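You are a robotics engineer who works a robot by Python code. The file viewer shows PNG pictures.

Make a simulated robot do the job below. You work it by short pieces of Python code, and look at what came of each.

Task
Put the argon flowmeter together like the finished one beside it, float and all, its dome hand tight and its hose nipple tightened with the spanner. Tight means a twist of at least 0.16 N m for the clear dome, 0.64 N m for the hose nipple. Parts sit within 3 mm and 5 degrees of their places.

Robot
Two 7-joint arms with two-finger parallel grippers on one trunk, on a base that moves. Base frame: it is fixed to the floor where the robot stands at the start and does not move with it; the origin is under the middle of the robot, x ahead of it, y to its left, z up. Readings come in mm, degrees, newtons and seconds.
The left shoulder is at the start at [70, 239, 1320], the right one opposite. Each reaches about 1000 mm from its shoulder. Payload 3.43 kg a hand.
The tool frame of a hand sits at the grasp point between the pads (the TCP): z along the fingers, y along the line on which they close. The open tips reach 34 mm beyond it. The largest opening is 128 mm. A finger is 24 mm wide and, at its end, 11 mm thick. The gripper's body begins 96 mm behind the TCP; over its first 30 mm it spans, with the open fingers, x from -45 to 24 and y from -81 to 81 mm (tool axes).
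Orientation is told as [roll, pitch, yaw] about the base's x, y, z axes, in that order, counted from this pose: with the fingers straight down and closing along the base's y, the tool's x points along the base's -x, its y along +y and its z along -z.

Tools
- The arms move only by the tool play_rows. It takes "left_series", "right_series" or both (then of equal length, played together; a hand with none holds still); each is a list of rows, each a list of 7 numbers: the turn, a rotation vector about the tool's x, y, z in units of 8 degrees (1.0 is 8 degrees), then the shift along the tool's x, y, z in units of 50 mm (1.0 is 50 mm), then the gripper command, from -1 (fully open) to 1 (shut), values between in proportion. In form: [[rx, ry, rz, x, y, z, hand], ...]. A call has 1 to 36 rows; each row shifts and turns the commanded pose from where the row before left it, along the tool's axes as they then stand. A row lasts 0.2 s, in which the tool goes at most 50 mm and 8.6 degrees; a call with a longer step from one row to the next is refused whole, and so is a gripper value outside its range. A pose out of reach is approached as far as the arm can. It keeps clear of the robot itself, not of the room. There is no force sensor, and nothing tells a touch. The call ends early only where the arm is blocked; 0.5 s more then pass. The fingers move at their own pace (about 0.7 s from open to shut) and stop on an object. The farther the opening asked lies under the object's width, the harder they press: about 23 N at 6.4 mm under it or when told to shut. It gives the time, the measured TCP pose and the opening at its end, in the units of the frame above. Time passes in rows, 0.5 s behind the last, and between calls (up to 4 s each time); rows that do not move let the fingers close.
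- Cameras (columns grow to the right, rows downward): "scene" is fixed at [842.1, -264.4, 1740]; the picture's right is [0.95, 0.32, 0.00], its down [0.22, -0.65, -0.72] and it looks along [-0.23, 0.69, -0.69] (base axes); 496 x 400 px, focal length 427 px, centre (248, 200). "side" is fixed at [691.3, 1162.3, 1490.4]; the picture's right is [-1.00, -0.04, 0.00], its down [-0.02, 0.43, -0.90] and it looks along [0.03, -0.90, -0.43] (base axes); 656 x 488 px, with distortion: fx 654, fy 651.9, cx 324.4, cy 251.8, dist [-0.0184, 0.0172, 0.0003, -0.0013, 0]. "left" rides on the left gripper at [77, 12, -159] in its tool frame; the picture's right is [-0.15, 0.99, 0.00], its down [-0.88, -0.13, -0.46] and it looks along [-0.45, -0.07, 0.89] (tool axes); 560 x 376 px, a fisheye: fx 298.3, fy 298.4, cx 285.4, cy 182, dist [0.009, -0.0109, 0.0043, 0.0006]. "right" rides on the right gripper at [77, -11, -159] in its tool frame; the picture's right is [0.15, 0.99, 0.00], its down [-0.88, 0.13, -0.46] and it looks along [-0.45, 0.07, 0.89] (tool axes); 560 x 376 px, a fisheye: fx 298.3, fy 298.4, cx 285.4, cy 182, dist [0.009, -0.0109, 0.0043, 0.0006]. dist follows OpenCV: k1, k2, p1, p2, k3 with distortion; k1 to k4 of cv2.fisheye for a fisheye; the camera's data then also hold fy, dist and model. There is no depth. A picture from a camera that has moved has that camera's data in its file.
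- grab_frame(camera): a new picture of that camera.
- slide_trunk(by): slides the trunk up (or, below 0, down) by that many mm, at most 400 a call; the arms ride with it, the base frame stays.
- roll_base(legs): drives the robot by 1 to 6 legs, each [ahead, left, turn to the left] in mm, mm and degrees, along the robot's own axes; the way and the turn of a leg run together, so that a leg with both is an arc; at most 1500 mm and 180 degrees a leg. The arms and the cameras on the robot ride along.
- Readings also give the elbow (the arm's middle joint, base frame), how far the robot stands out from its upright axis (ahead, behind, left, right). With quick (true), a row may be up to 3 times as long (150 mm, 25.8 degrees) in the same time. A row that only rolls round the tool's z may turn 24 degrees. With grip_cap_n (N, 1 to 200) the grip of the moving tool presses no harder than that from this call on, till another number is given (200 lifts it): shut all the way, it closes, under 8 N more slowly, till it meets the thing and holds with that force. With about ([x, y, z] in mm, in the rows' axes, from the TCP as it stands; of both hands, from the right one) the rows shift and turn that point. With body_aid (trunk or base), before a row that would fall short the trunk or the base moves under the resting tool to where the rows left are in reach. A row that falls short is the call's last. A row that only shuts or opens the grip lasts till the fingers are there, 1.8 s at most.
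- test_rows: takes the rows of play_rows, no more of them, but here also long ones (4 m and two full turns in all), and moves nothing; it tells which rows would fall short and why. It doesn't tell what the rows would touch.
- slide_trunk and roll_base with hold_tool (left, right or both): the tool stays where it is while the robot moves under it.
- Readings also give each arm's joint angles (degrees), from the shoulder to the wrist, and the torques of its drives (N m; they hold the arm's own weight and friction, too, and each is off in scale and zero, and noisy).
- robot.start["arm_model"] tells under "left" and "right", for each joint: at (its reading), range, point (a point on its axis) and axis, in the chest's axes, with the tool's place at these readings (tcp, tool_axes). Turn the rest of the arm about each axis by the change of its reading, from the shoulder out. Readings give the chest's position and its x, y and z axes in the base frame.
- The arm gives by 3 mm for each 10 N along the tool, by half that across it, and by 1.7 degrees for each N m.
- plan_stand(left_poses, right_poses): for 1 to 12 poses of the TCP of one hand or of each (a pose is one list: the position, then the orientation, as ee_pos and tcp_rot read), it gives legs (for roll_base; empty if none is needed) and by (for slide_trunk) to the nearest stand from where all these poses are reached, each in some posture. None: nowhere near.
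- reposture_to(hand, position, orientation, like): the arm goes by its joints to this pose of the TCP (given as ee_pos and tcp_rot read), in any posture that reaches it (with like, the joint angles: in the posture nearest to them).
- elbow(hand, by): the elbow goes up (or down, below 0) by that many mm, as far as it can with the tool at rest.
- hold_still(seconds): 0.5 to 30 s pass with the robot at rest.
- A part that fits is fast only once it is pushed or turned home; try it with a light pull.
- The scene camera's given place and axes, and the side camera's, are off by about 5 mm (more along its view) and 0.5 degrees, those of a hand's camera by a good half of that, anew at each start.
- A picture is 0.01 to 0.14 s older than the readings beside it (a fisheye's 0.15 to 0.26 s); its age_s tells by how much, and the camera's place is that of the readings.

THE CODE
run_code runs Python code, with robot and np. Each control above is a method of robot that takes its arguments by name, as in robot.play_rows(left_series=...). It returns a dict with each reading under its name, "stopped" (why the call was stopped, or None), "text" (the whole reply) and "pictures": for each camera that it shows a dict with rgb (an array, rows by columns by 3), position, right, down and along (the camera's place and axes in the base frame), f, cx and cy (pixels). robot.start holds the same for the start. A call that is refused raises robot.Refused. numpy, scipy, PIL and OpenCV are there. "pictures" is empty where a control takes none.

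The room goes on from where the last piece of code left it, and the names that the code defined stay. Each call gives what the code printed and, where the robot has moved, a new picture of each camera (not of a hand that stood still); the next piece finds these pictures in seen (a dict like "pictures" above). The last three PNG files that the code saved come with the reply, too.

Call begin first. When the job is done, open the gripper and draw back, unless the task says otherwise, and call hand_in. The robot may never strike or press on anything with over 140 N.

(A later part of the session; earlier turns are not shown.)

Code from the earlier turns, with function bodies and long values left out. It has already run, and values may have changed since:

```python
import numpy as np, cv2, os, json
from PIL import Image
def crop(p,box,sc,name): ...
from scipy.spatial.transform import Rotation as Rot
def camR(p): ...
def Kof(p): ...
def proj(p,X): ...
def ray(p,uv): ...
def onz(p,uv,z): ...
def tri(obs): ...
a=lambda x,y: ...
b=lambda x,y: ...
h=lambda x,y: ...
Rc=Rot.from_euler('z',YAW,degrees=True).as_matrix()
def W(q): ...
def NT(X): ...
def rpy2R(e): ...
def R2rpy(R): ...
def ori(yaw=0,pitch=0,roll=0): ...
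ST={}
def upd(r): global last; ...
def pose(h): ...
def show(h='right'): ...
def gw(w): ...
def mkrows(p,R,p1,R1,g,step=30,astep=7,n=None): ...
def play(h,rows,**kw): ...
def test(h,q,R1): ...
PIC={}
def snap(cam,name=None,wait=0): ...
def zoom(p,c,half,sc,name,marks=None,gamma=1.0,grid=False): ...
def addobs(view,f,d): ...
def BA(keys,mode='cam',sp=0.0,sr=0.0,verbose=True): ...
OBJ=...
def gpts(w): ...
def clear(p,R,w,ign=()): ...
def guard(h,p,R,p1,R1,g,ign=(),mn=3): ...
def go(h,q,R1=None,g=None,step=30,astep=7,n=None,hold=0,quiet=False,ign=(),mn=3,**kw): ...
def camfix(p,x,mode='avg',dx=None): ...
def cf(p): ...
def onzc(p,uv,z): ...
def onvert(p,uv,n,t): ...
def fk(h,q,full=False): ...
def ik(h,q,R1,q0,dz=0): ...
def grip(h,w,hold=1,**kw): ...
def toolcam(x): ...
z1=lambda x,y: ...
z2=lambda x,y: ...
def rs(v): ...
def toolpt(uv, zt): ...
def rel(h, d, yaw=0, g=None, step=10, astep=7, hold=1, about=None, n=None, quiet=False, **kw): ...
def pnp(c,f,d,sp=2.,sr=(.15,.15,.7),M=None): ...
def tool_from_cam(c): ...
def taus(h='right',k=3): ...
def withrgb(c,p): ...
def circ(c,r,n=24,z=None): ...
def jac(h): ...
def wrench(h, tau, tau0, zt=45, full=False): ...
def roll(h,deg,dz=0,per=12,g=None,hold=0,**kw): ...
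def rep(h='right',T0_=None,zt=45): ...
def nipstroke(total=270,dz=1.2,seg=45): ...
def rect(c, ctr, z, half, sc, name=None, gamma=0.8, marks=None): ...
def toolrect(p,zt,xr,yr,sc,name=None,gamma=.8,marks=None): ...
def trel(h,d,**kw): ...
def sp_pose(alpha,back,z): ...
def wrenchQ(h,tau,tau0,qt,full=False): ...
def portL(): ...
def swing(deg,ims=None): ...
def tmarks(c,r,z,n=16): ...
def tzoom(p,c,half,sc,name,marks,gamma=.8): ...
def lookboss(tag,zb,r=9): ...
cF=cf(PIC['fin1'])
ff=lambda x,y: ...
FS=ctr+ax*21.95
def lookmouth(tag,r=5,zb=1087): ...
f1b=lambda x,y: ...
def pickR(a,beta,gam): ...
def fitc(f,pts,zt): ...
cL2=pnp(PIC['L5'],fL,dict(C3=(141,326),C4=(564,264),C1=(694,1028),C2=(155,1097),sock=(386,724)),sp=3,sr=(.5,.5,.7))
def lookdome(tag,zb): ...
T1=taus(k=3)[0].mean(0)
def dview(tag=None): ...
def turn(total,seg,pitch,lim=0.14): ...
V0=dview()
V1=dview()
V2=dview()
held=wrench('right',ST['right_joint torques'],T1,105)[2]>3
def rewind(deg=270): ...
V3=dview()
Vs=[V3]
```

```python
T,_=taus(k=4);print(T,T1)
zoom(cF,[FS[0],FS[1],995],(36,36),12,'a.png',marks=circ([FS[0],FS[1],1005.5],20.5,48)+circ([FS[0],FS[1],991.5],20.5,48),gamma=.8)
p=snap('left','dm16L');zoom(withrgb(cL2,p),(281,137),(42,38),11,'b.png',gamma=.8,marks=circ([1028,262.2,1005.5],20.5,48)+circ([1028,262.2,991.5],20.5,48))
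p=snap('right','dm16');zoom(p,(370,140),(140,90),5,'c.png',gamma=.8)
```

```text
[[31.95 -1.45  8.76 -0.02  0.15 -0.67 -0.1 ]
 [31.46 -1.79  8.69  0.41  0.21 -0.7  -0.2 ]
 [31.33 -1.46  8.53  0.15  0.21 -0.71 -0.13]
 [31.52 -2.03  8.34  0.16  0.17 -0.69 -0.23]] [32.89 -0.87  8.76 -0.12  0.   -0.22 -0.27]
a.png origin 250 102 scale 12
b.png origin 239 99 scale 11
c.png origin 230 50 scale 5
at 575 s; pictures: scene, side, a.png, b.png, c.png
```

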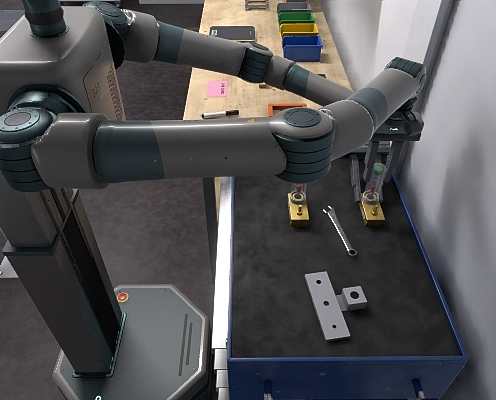

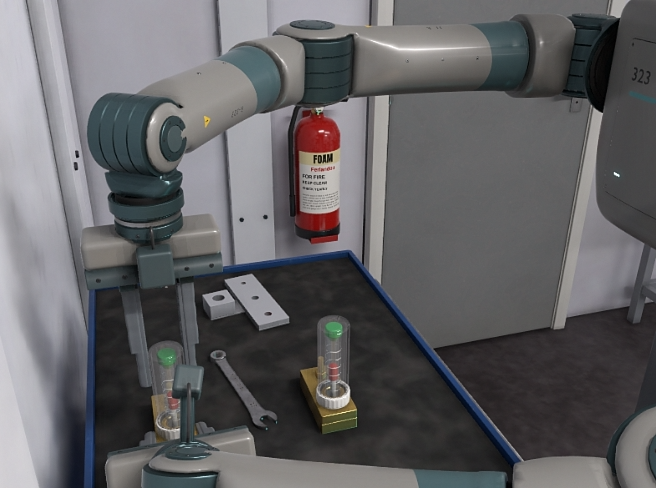

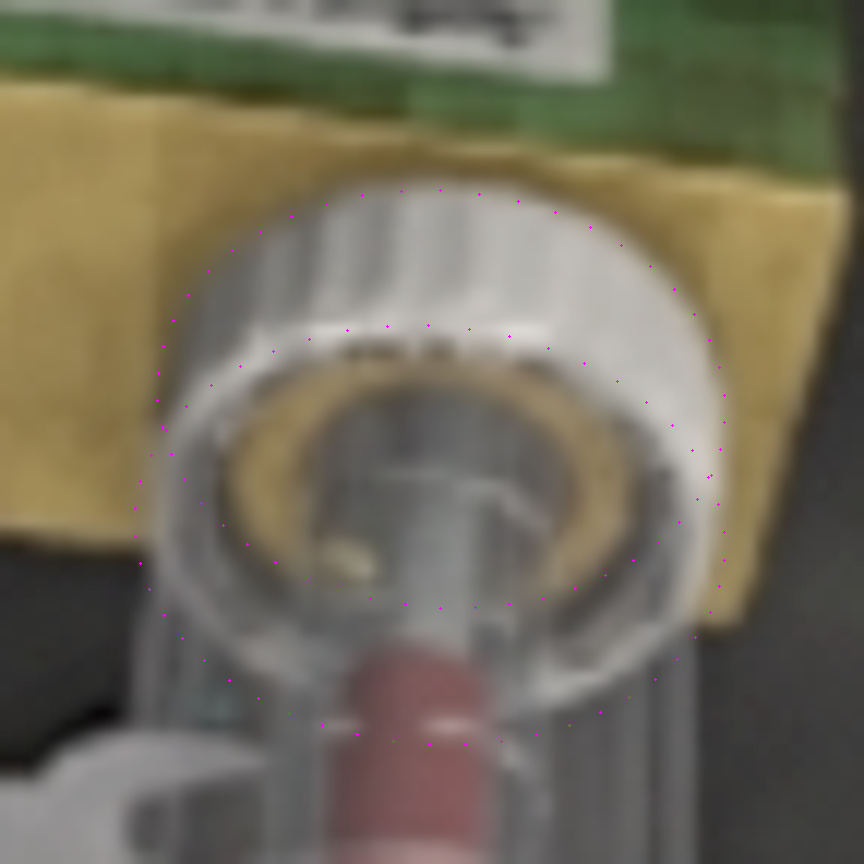

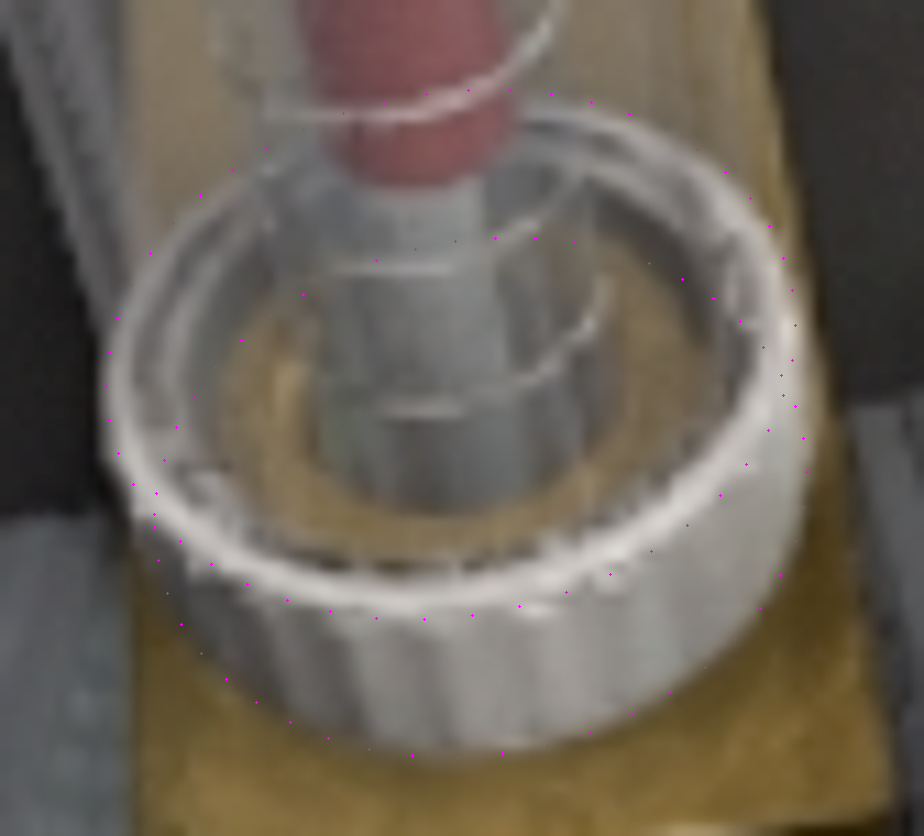

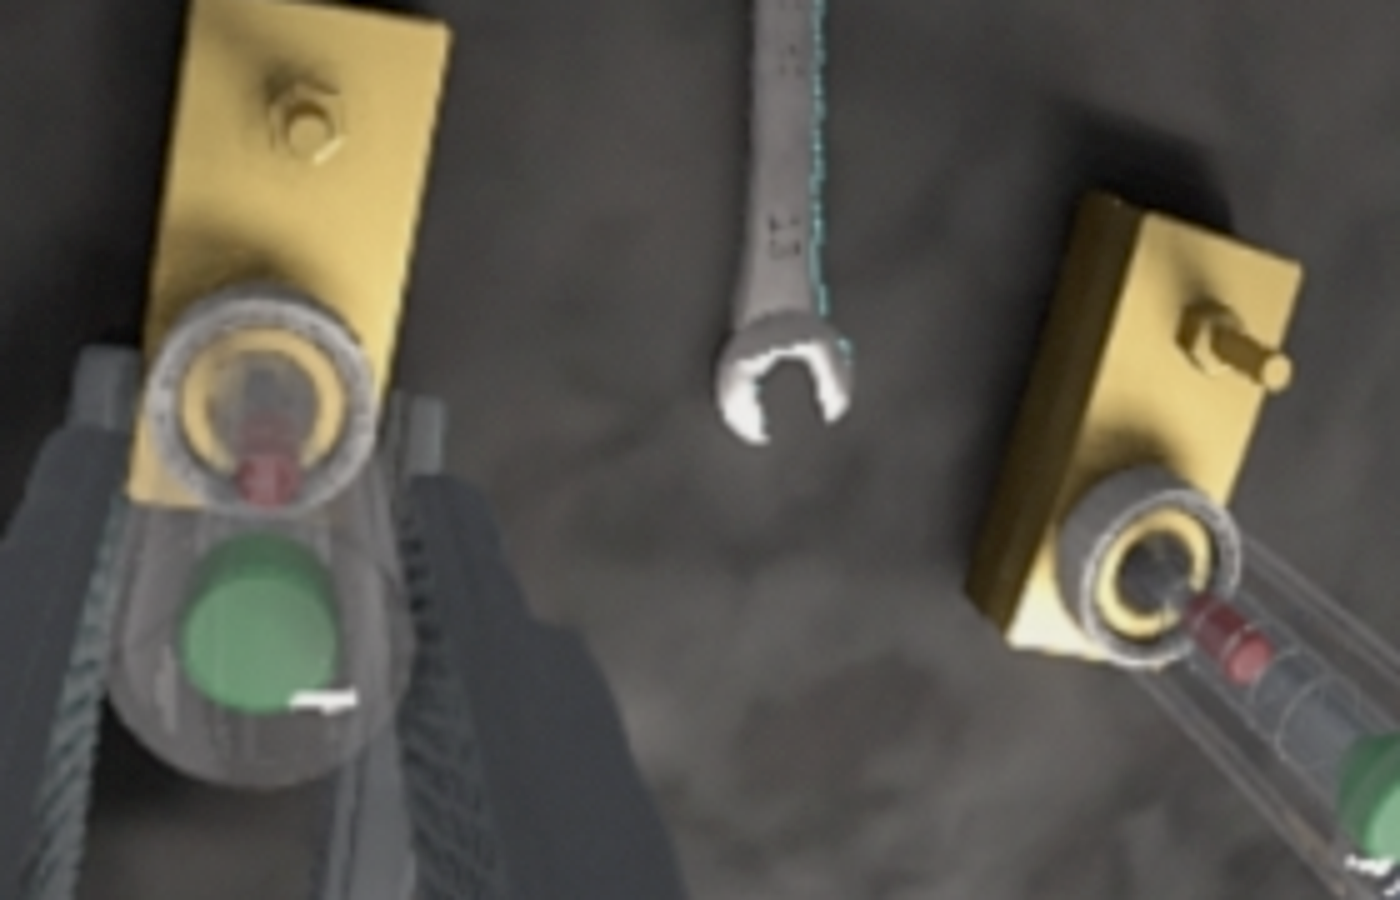

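```python
grip('right',50,hold=1,grip_cap_n=20);roll('right',-180,per=22.5,hold=0)
b=[]
for i in range(6):
    roll('right',3,hold=0);b.append(ST['right_joint torques'][6])
B7=np.mean(b);print('free turning',b,B7)
grip('right',None,hold=2);rep(T0_=T1,zt=105)
Vs=[dview()];hist=[]
for i in range(14):
    roll('right',2.5,0.01,hold=0);t=[ST['right_joint torques'][6]]
    for k in range(2): upd(robot.hold_still(seconds=.5));t.append(ST['right_joint torques'][6])
    tw=np.mean(t)-B7;hist.append(tw);print(i,R2rpy(Rc.T@pose('right')[1]).round(1),ST['right_grip_width'],t,round(tw,3))
    Vs.append(dview())
    if tw>0.25: break
Image.fromarray(np.hstack([Vs[0],Vs[len(Vs)//2],Vs[-1]])).save('a.png')
```

```text
free turning [-0.27, -0.24, -0.22, -0.21, -0.27, -0.2] -0.235
p [1028.7  261.1 1093.6] rpy [  -0.1    0.  -107.9] q7 -20.7 w 36.3 tau [32.82 -0.49  8.96 -0.77 -0.43 -0.53 -0.38] F [ 1.58 -0.07 -0.47  0.1 ]
0 [   0.1    0.1 -110. ] 36.3 [0.0, -0.04, -0.03] 0.212
1 [  -0.1    0.  -112.8] 36.3 [0.04, 0.02, 0.09] 0.285
at 587 s; pictures: scene, right, side, a.png
```

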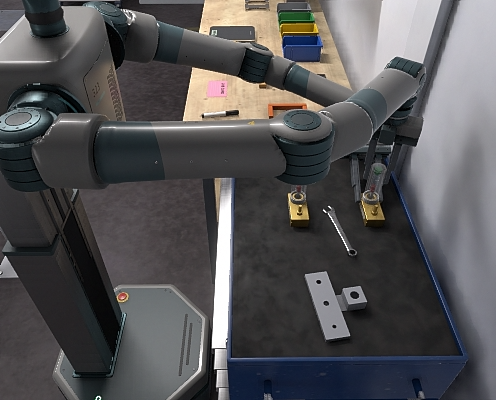

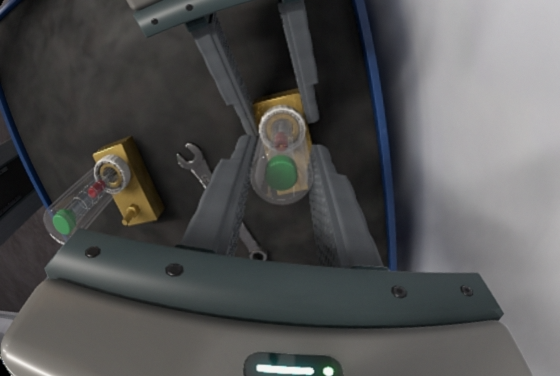

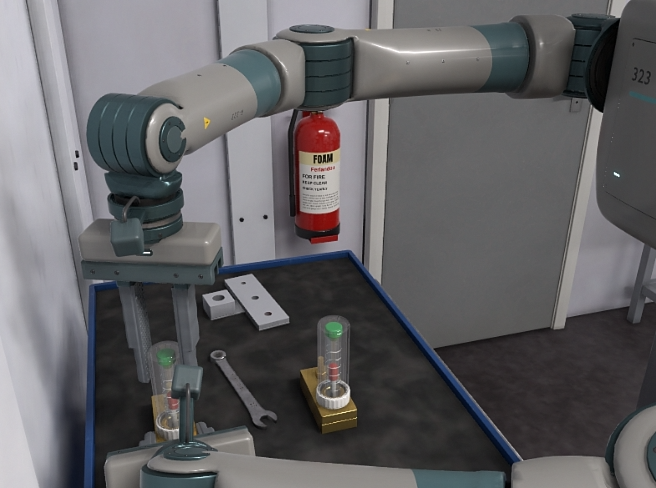

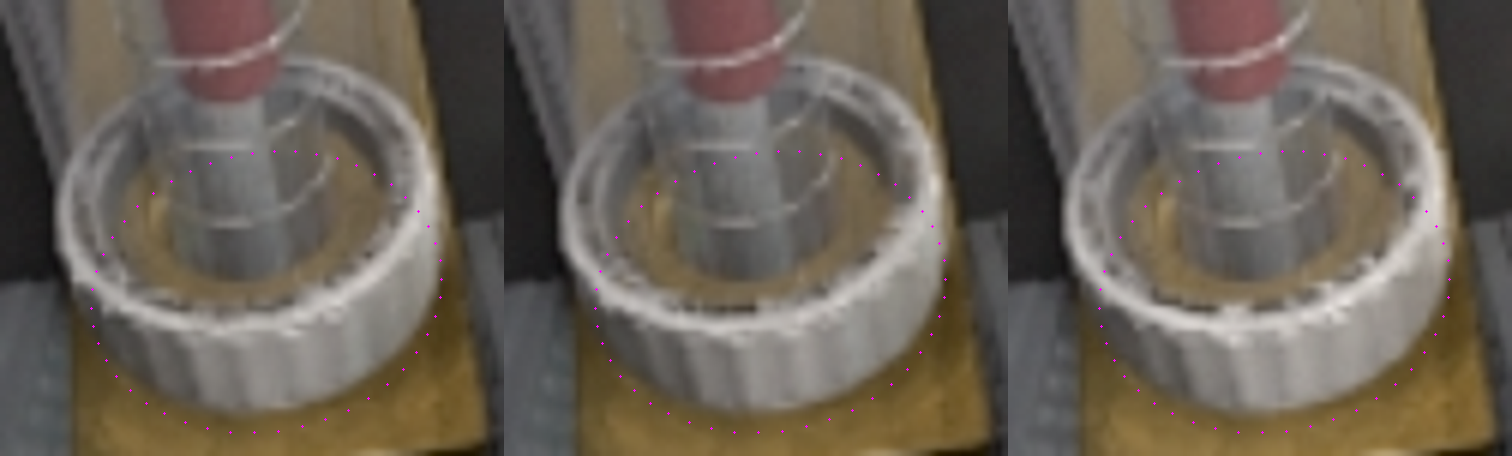

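```python
T,_=taus(k=5);print(T[:,6],T[:,6].mean()-B7)
grip('right',60,hold=2,grip_cap_n=200)
T,_=taus(k=4);print('unloaded',T[:,6],T[:,6].mean())
rel('right',[0,0,75],step=10,quiet=True)
OBJ['tube']=('c',1028,262,21,1101)
grip('left',66,hold=2)
trel('left',[0,0,-70],step=10,quiet=True)
go('left',[985,420,1100],ori(90,60),step=15)
go('right',[960,255,1185],ori(-60,0),quiet=True)
go('right',[930,258,1180],ori(0,-25),g=gw(128),quiet=True)
# the same view of ours as the first close view of the finished one
Pf,Rf=PIC['fin1']['tcp'];qv=NT(Pf)+np.array([1028,262.2,0])-np.array([FS[0],FS[1],0]);print(qv,clear(W(qv),ori(0,-25),128))
```

```text
[-0.12 -0.05 -0.07  0.08 -0.08] 0.187
unloaded [-0.31 -0.29 -0.25 -0.28] -0.2825
left t 601.1 nt [ 985.25  419.19 1098.9 ] rpy [ 0.   59.9  90.14] w 65.9 q [71.4, 43.8, -73.6, 77.4, 131.7, -62.8, 107.4] tau [28.49, 5.35, 10.37, 2.3, 0.43, 0.14, 0.04]
  clear 26.1 wall
[ 986.99  257.73 1069.8 ] (np.float64(33.72730481665611), 'nip')
at 606 s; pictures: scene, right, left, side
```

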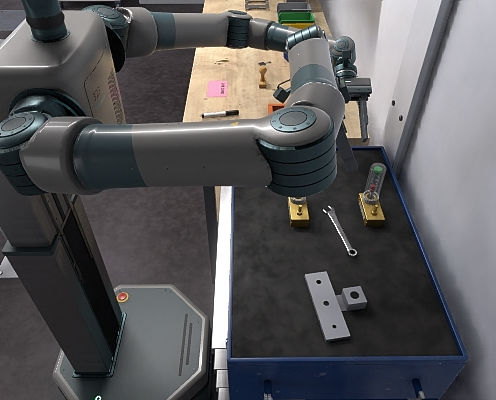

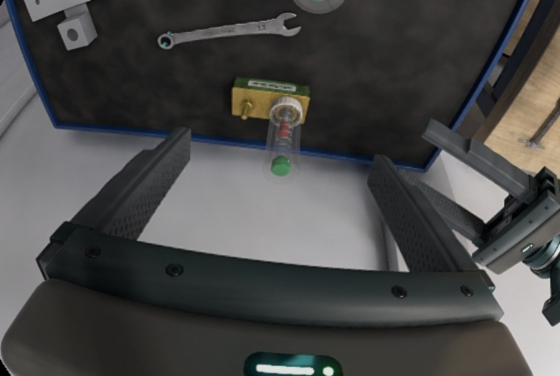

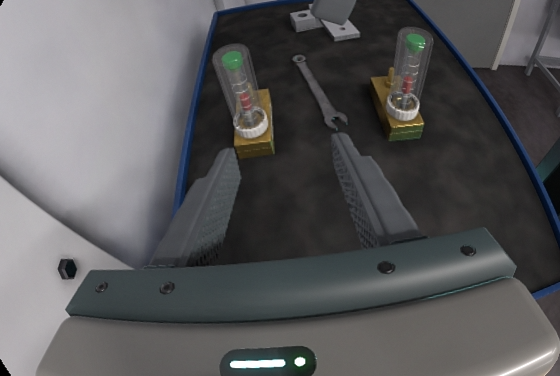

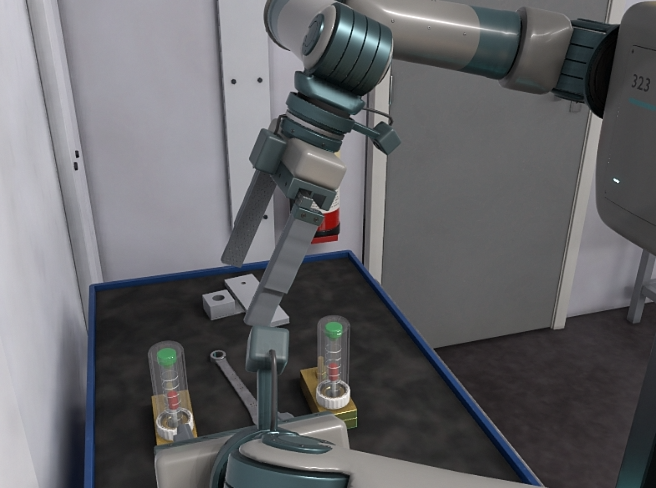

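```python
go('right',[950,258,1150],ori(0,-25),quiet=True,step=15)
go('right',qv,ori(0,-25),hold=1,step=10)
p=snap('right','ours1',wait=.5)
A1,_=zoom(PIC['fin1'],(265,170),(65,90),6,None,gamma=.8);A2,_=zoom(p,(265,170),(65,90),6,None,gamma=.8)
Image.fromarray(np.hstack([A1,A2])).save('a.png')
go('right',[950,258,1150],ori(0,-25),quiet=True,step=10)
go('right',[960,250,1190],ori(0,0),g=gw(60),quiet=True,step=15)
```

```text
right t 609.2 nt [ 986.64  259.09 1067.8 ] rpy [ -0.1  -24.9   -0.16] w 127.4 q [91.4, 15.2, -97.8, 93.2, -114.1, 78.0, -97.9] tau [29.04, -0.46, 10.63, 0.36, -0.56, -0.45, -0.23]
  clear 33.6 nip
at 613 s; pictures: scene, right, side, a.png
```

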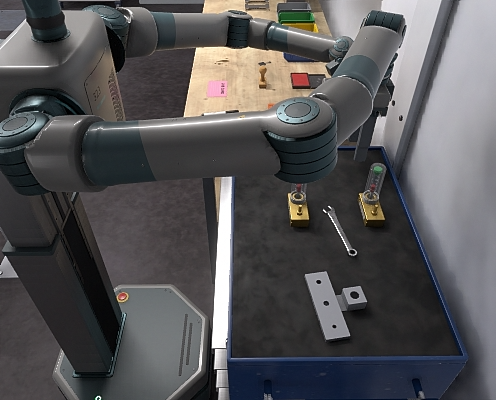

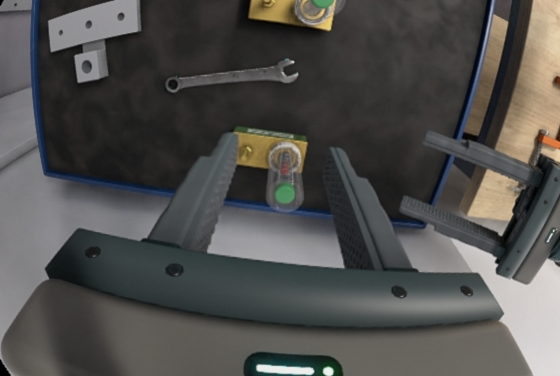

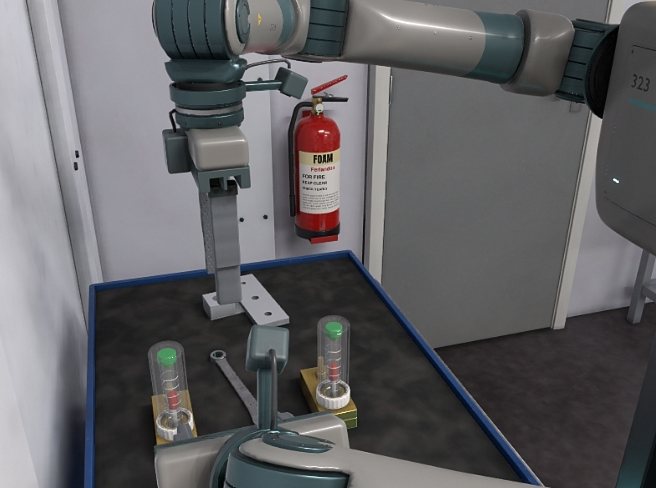

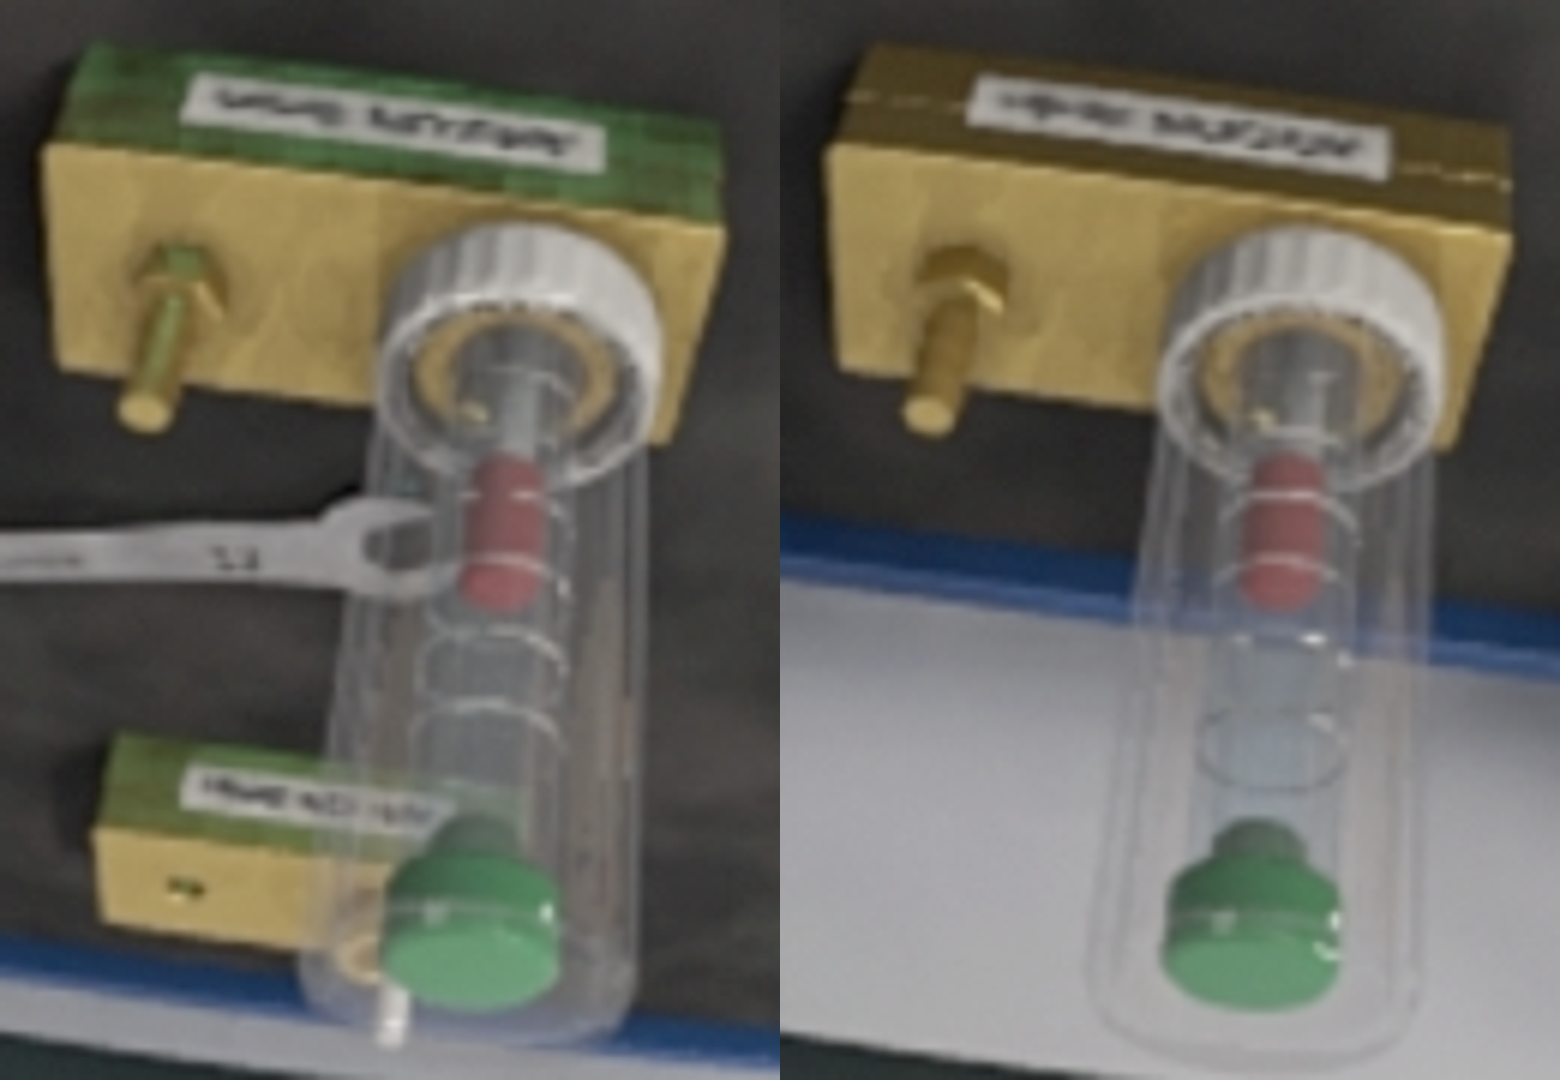

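```python
go('left',[1028,380,1043],ori(90,60),step=15,quiet=True)
go('left',[1028.2,320,1008.5],ori(90,60),step=10,quiet=True,hold=1)
go('left',[1028.3,293.5,993.5],ori(90,60),step=6,hold=1,mn=2)
grip('left',54);grip('left',None,grip_cap_n=7);grip('left',None,grip_cap_n=200);show('left')
go('right',[1028,261.5,1170],ori(0,0),quiet=True,step=15,hold=1)
go('right',[1028,261.5,1140],ori(0,0),step=8,hold=1)
p=snap('right','dm17',wait=.5);_,f1=tzoom(p,(284,140),(45,50),9,'a.png',tmarks((0,0),18.5,42,24)+tmarks((0,0),20.5,135,24),gamma=.8)
```

```text
left t 618.9 nt [1026.97  291.67  992.3 ] rpy [ 0.   59.9  89.84] w 65.9 q [66.4, 25.3, -75.8, 59.7, 128.9, -57.8, 100.3] tau [30.6, 3.61, 8.55, 3.58, 0.33, 0.26, 0.05]
  clear 5.1 mat
left t 621.5 nt [1027.26  291.88  992.  ] rpy [ 0.   60.1  89.94] w 43.8 q [66.2, 25.2, -75.5, 59.5, 128.9, -57.9, 100.2] tau [31.95, 2.0, 8.11, 3.21, 0.3, 0.28, 0.07]
right t 624.4 nt [1030.08  261.28 1140.3 ] rpy [-0.1  -0.6  -0.06] w 60.4 q [95.0, 4.4, -90.2, 55.7, -86.6, 92.5, -128.6] tau [31.99, -0.65, 8.08, -0.77, -0.01, -0.34, -0.32]
  clear 10.0 tube
a.png origin 239 90 scale 9
at 625 s; pictures: scene, right, left, side, a.png
```

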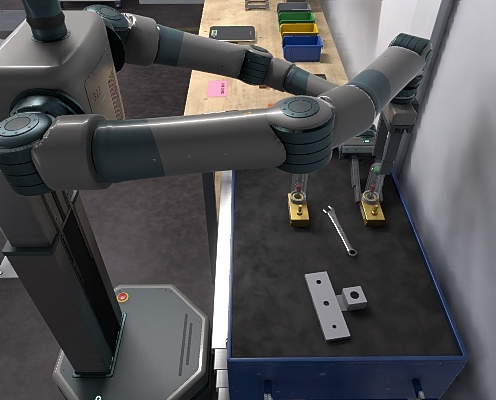

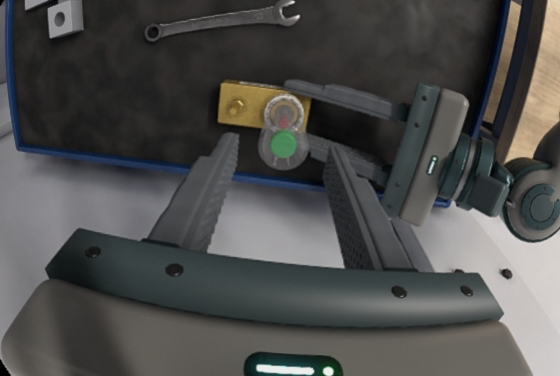

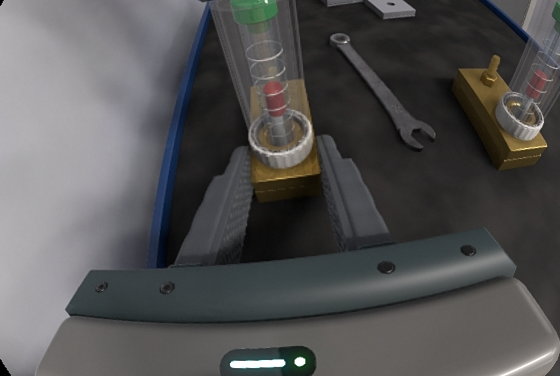

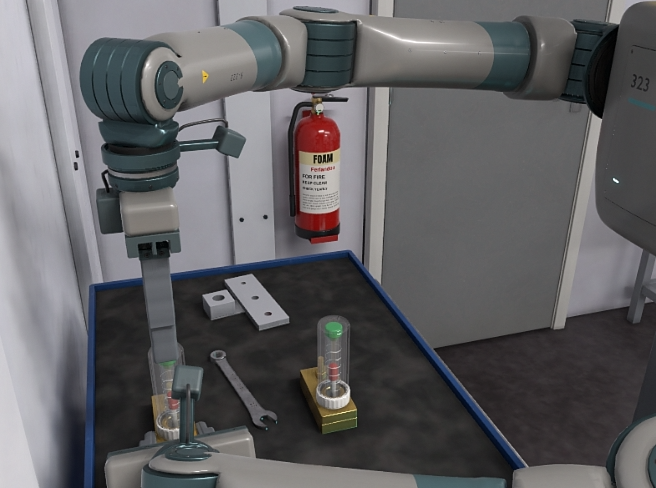

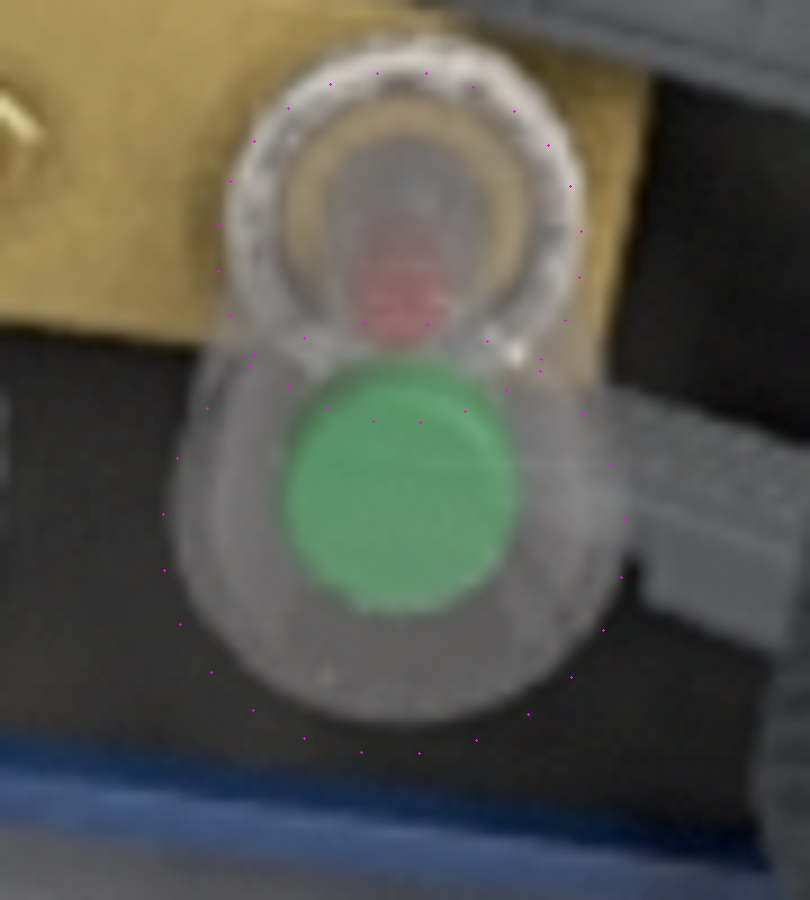

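```python
p_,R_=pose('right');R1=Rc@Rot.from_euler('y',0.35,degrees=True).as_matrix()@Rc.T@R_
play('right',mkrows(p_,R_,p_+W([-2.3,0.3,0]),R1,gw(54))+[[0,0,0,0,0,0,gw(54)]])
rel('right',[0,0,-47],step=8)
p=snap('right','dm18',wait=.5);_,f1=tzoom(p,(284,160),(50,60),7,'b.png',tmarks((0,0),18.5,-5,24)+tmarks((0,0),20.5,88,24),gamma=.8)
b=[]
for i in range(8):
    roll('right',3,hold=0);b.append(ST['right_joint torques'][6])
T,_=taus(k=4);T1=T.mean(0);B7=np.mean(b);print('free turning',B7,'at rest',T1[6])
grip('right',None,grip_cap_n=7);grip('right',None,grip_cap_n=200);rep(T0_=T1,zt=20)
Vs=[dview()]
for i in range(8):
    roll('right',2.5,0.01,hold=0);t=[ST['right_joint torques'][6]]
    for k in range(6): upd(robot.hold_still(seconds=.5));t.append(ST['right_joint torques'][6])
    tw=np.mean(t[1:])-B7;print(i,R2rpy(Rc.T@pose('right')[1]).round(1),ST['right_grip_width'],t,round(tw,3))
    Vs.append(dview())
    if tw>0.27: break
Image.fromarray(np.hstack([Vs[0],Vs[len(Vs)//2],Vs[-1]])).save('a.png')
```

```text
right t 627.3 nt [1026.52  260.52 1093.3 ] rpy [-0.1  -0.5  -0.06] w 53.5 q [91.6, 5.0, -91.6, 57.5, -88.5, 89.3, -127.5] tau [32.47, -0.47, 9.01, 0.16, -0.05, -0.31, -0.33]
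b.png origin 234 100 scale 7
free turning -0.24875 at rest -0.26
p [1026.   261.7 1093.5] rpy [ -0.2  -0.1 -24.2] q7 -103.9 w 36.2 tau [32.29  0.38  8.22  0.03  0.01  0.63 -0.3 ] F [-2.11 -2.61  0.32  0.04]
0 [ -0.1  -0.1 -26.1] 36.2 [0.07, 0.05, -0.01, 0.13, -0.06, 0.02, -0.05] 0.262
1 [ -0.1   0.  -28.6] 36.2 [0.07, 0.05, 0.16, 0.14, -0.1, -0.02, 0.01] 0.289
at 644 s; pictures: scene, right, side, b.png, a.png
```

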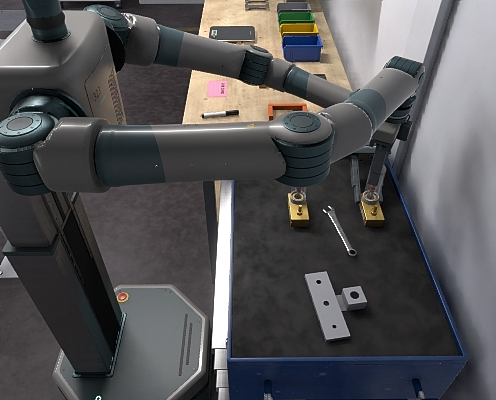

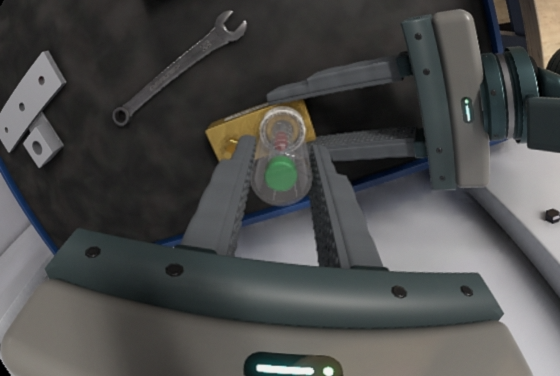

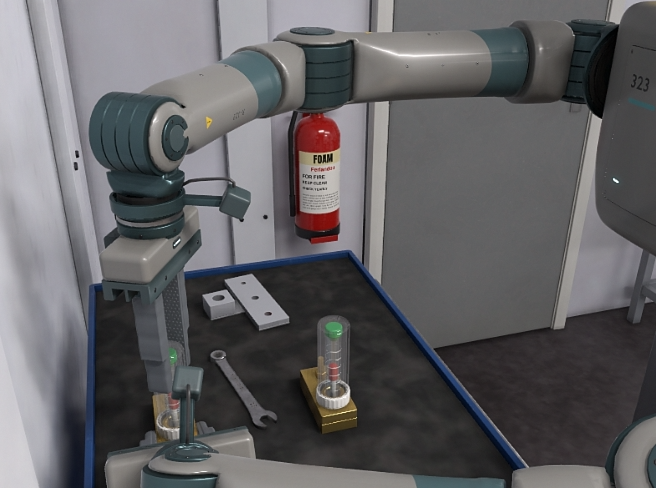

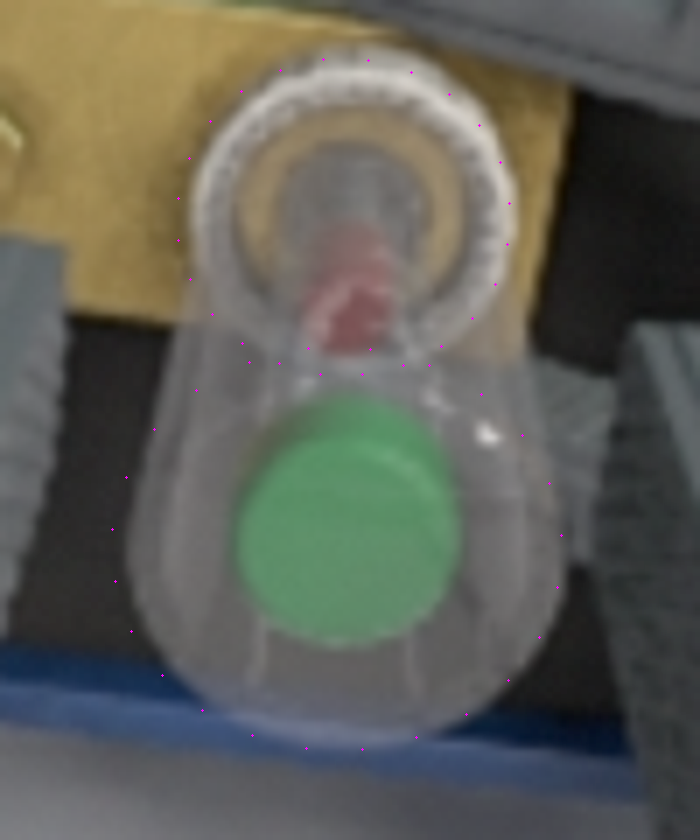

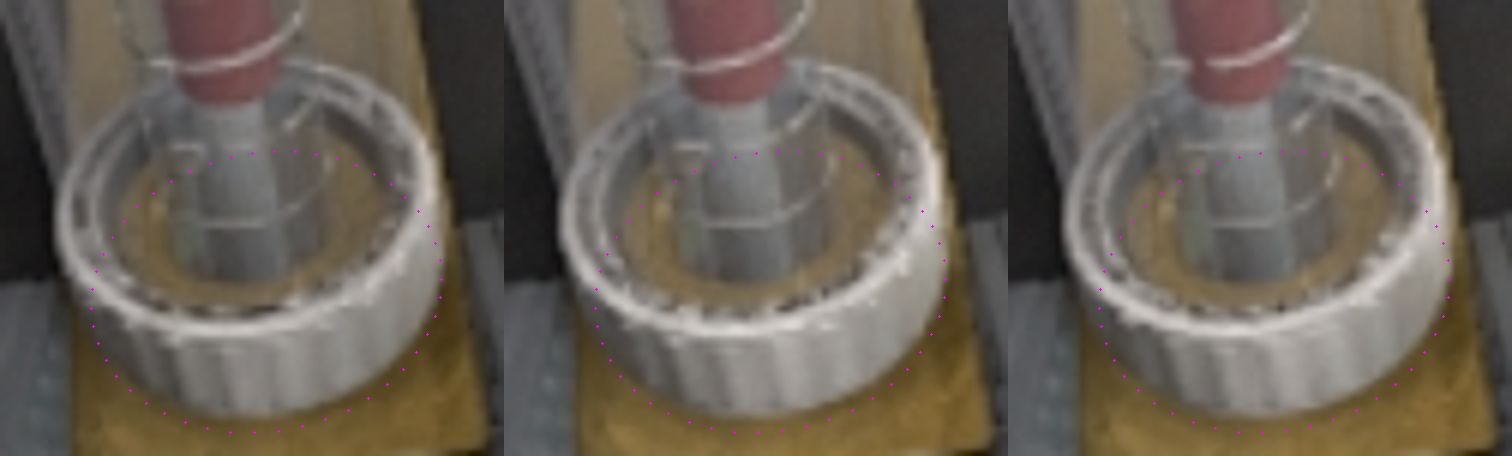

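```python
grip('right',60,hold=2); rel('right',[0,0,80],step=10)
grip('left',66,hold=2); trel('left',[0,0,-70],step=10)
go('left',[985,420,1100],ori(90,60),step=15)
go('right',[930,100,1220],ori(0,0),g=-1)
```

```text
right t 647.6 nt [1026.51  260.21 1173.8 ] rpy [ -0.2    0.   -29.16] w 60.2 q [97.4, 4.2, -89.2, 55.0, -84.9, 95.2, -99.9] tau [32.92, -0.51, 8.53, -0.86, 0.13, -0.12, -0.32]
left t 650.6 nt [1028.12  353.77 1027.6 ] rpy [ 0.3  60.3  89.94] w 65.9 q [68.1, 31.2, -74.5, 61.8, 131.0, -62.3, 99.9] tau [30.04, 4.95, 9.26, 2.73, 0.49, -0.01, 0.01]
left t 652.8 nt [ 985.23  419.73 1101.1 ] rpy [-0.5  59.9  89.44] w 65.9 q [70.8, 43.5, -72.3, 77.0, 131.0, -63.6, 107.3] tau [27.69, 4.96, 10.41, 2.39, 0.51, 0.14, 0.0]
  clear 24.9 wall
right t 654.8 nt [ 926.25   98.33 1218.6 ] rpy [ 0.1  -0.2  -0.16] w 128.1 q [99.9, 31.4, -84.9, 91.7, -81.5, 99.6, -118.6] tau [29.16, -2.2, 10.09, -1.75, 0.09, -0.12, -0.33]
  clear 29.2 wall
at 655 s; pictures: scene, right, left, side
```

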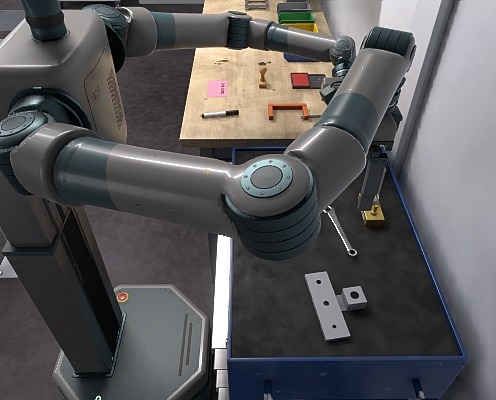

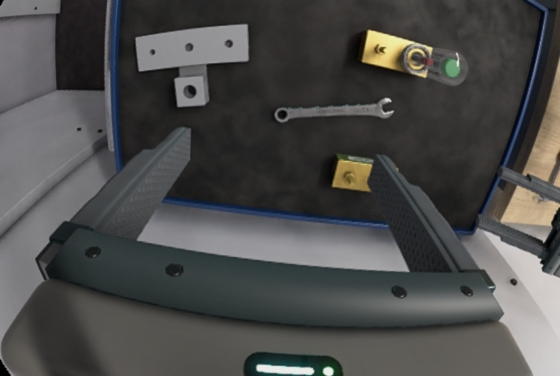

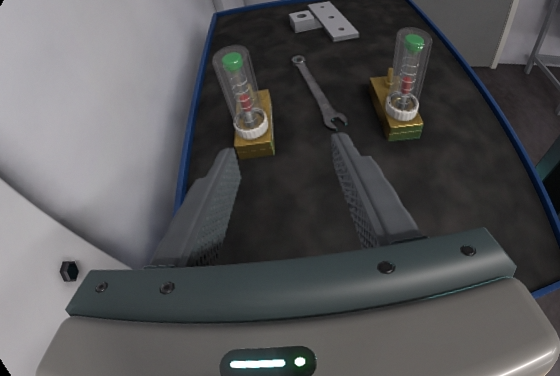

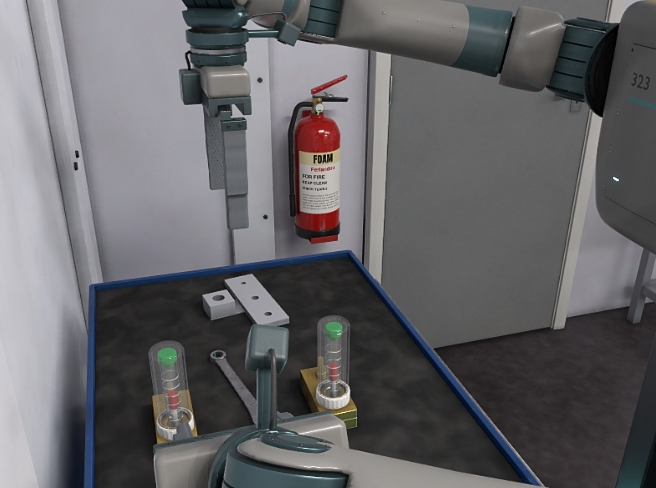

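```python
go('left',[900,480,1200],ori(90,60),g=-1,step=20)
robot.hold_still(seconds=2)
from PIL import Image
p=robot.grab_frame(camera='side')['pictures']['side']['rgb']
Image.fromarray(p).crop((110,250,420,488)).resize((1240,952),Image.LANCZOS).save('final_side.png')
p=robot.grab_frame(camera='left')['pictures']['left']['rgb']
Image.fromarray(p).crop((120,0,400,200)).resize((1120,800),Image.LANCZOS).save('final_left.png')
```

```text
left t 657.0 nt [ 900.14  482.22 1199.4 ] rpy [-0.3  59.9  89.74] w 127.9 q [74.5, 58.5, -68.0, 95.2, 133.7, -66.0, 117.1] tau [22.94, 5.83, 10.99, 1.61, 0.43, 0.32, 0.05]
  clear 68.8 wall
at 659 s; pictures: scene, left, side, final_side.png, final_left.png
```

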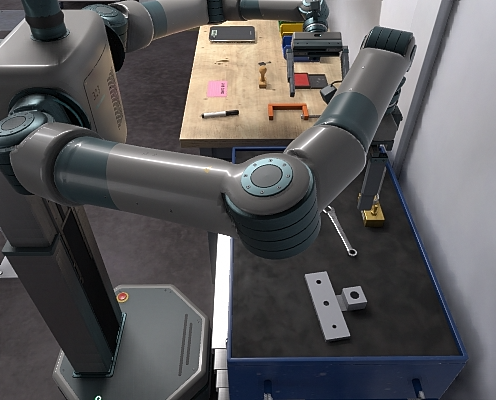

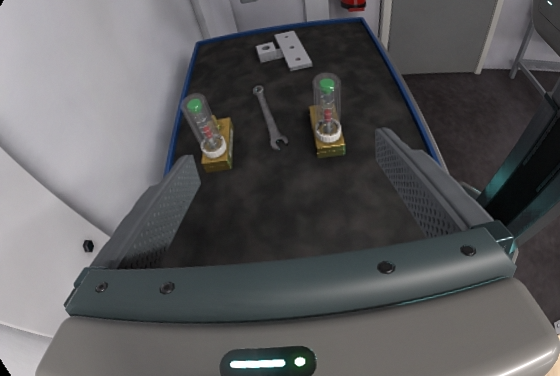

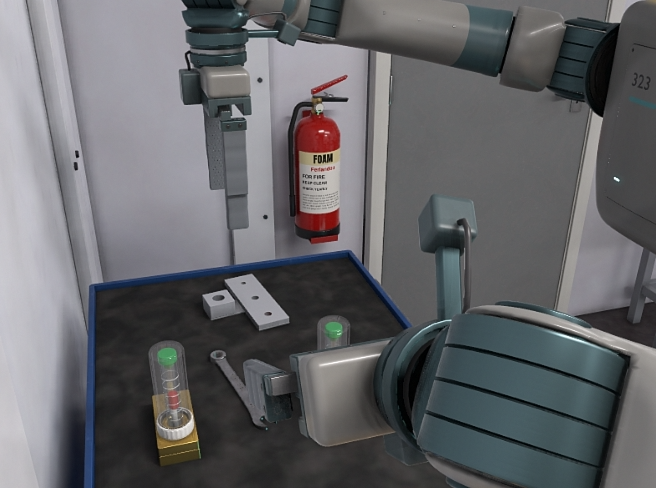

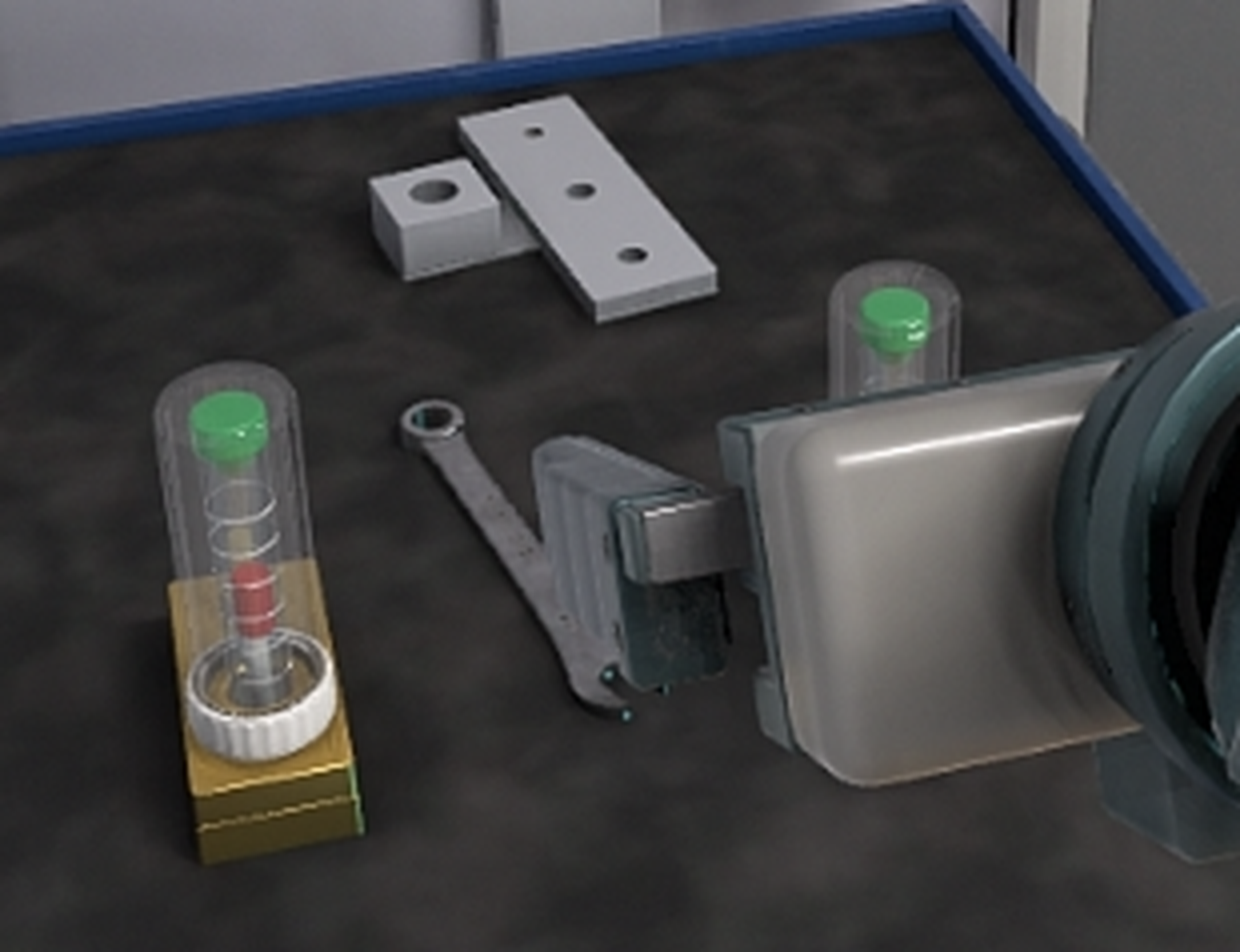

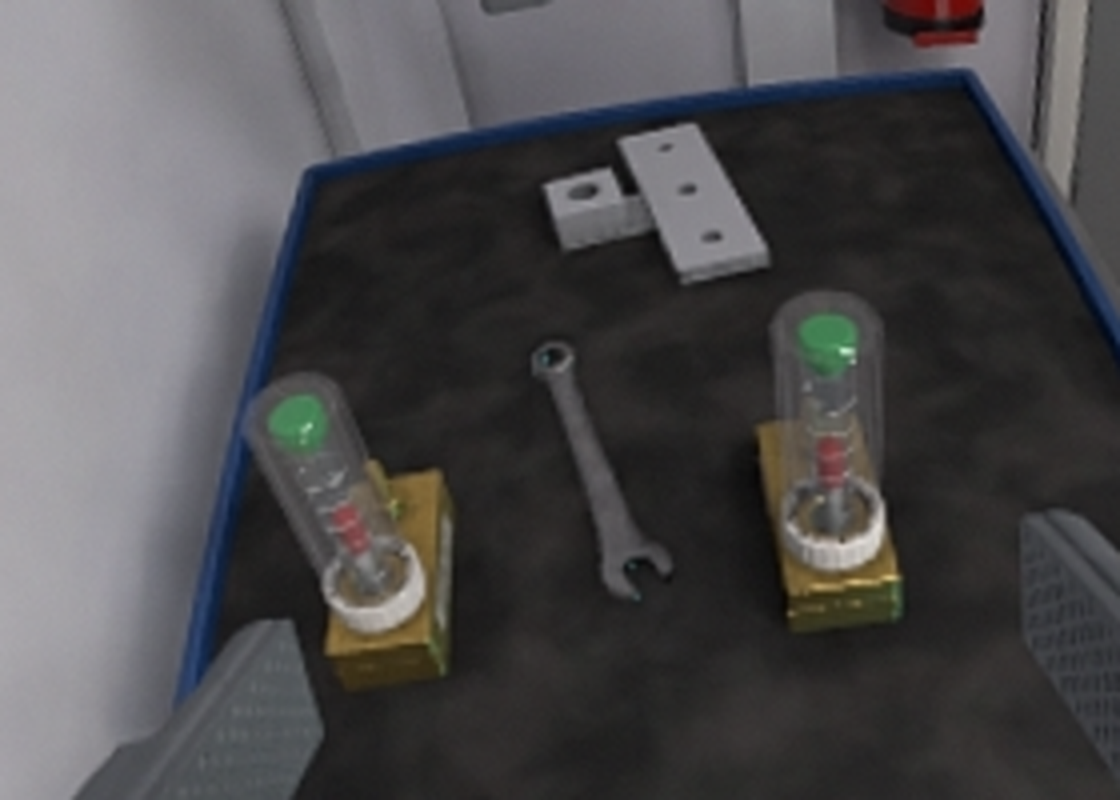

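Request:
hand_in()

```text
Handed in.
```

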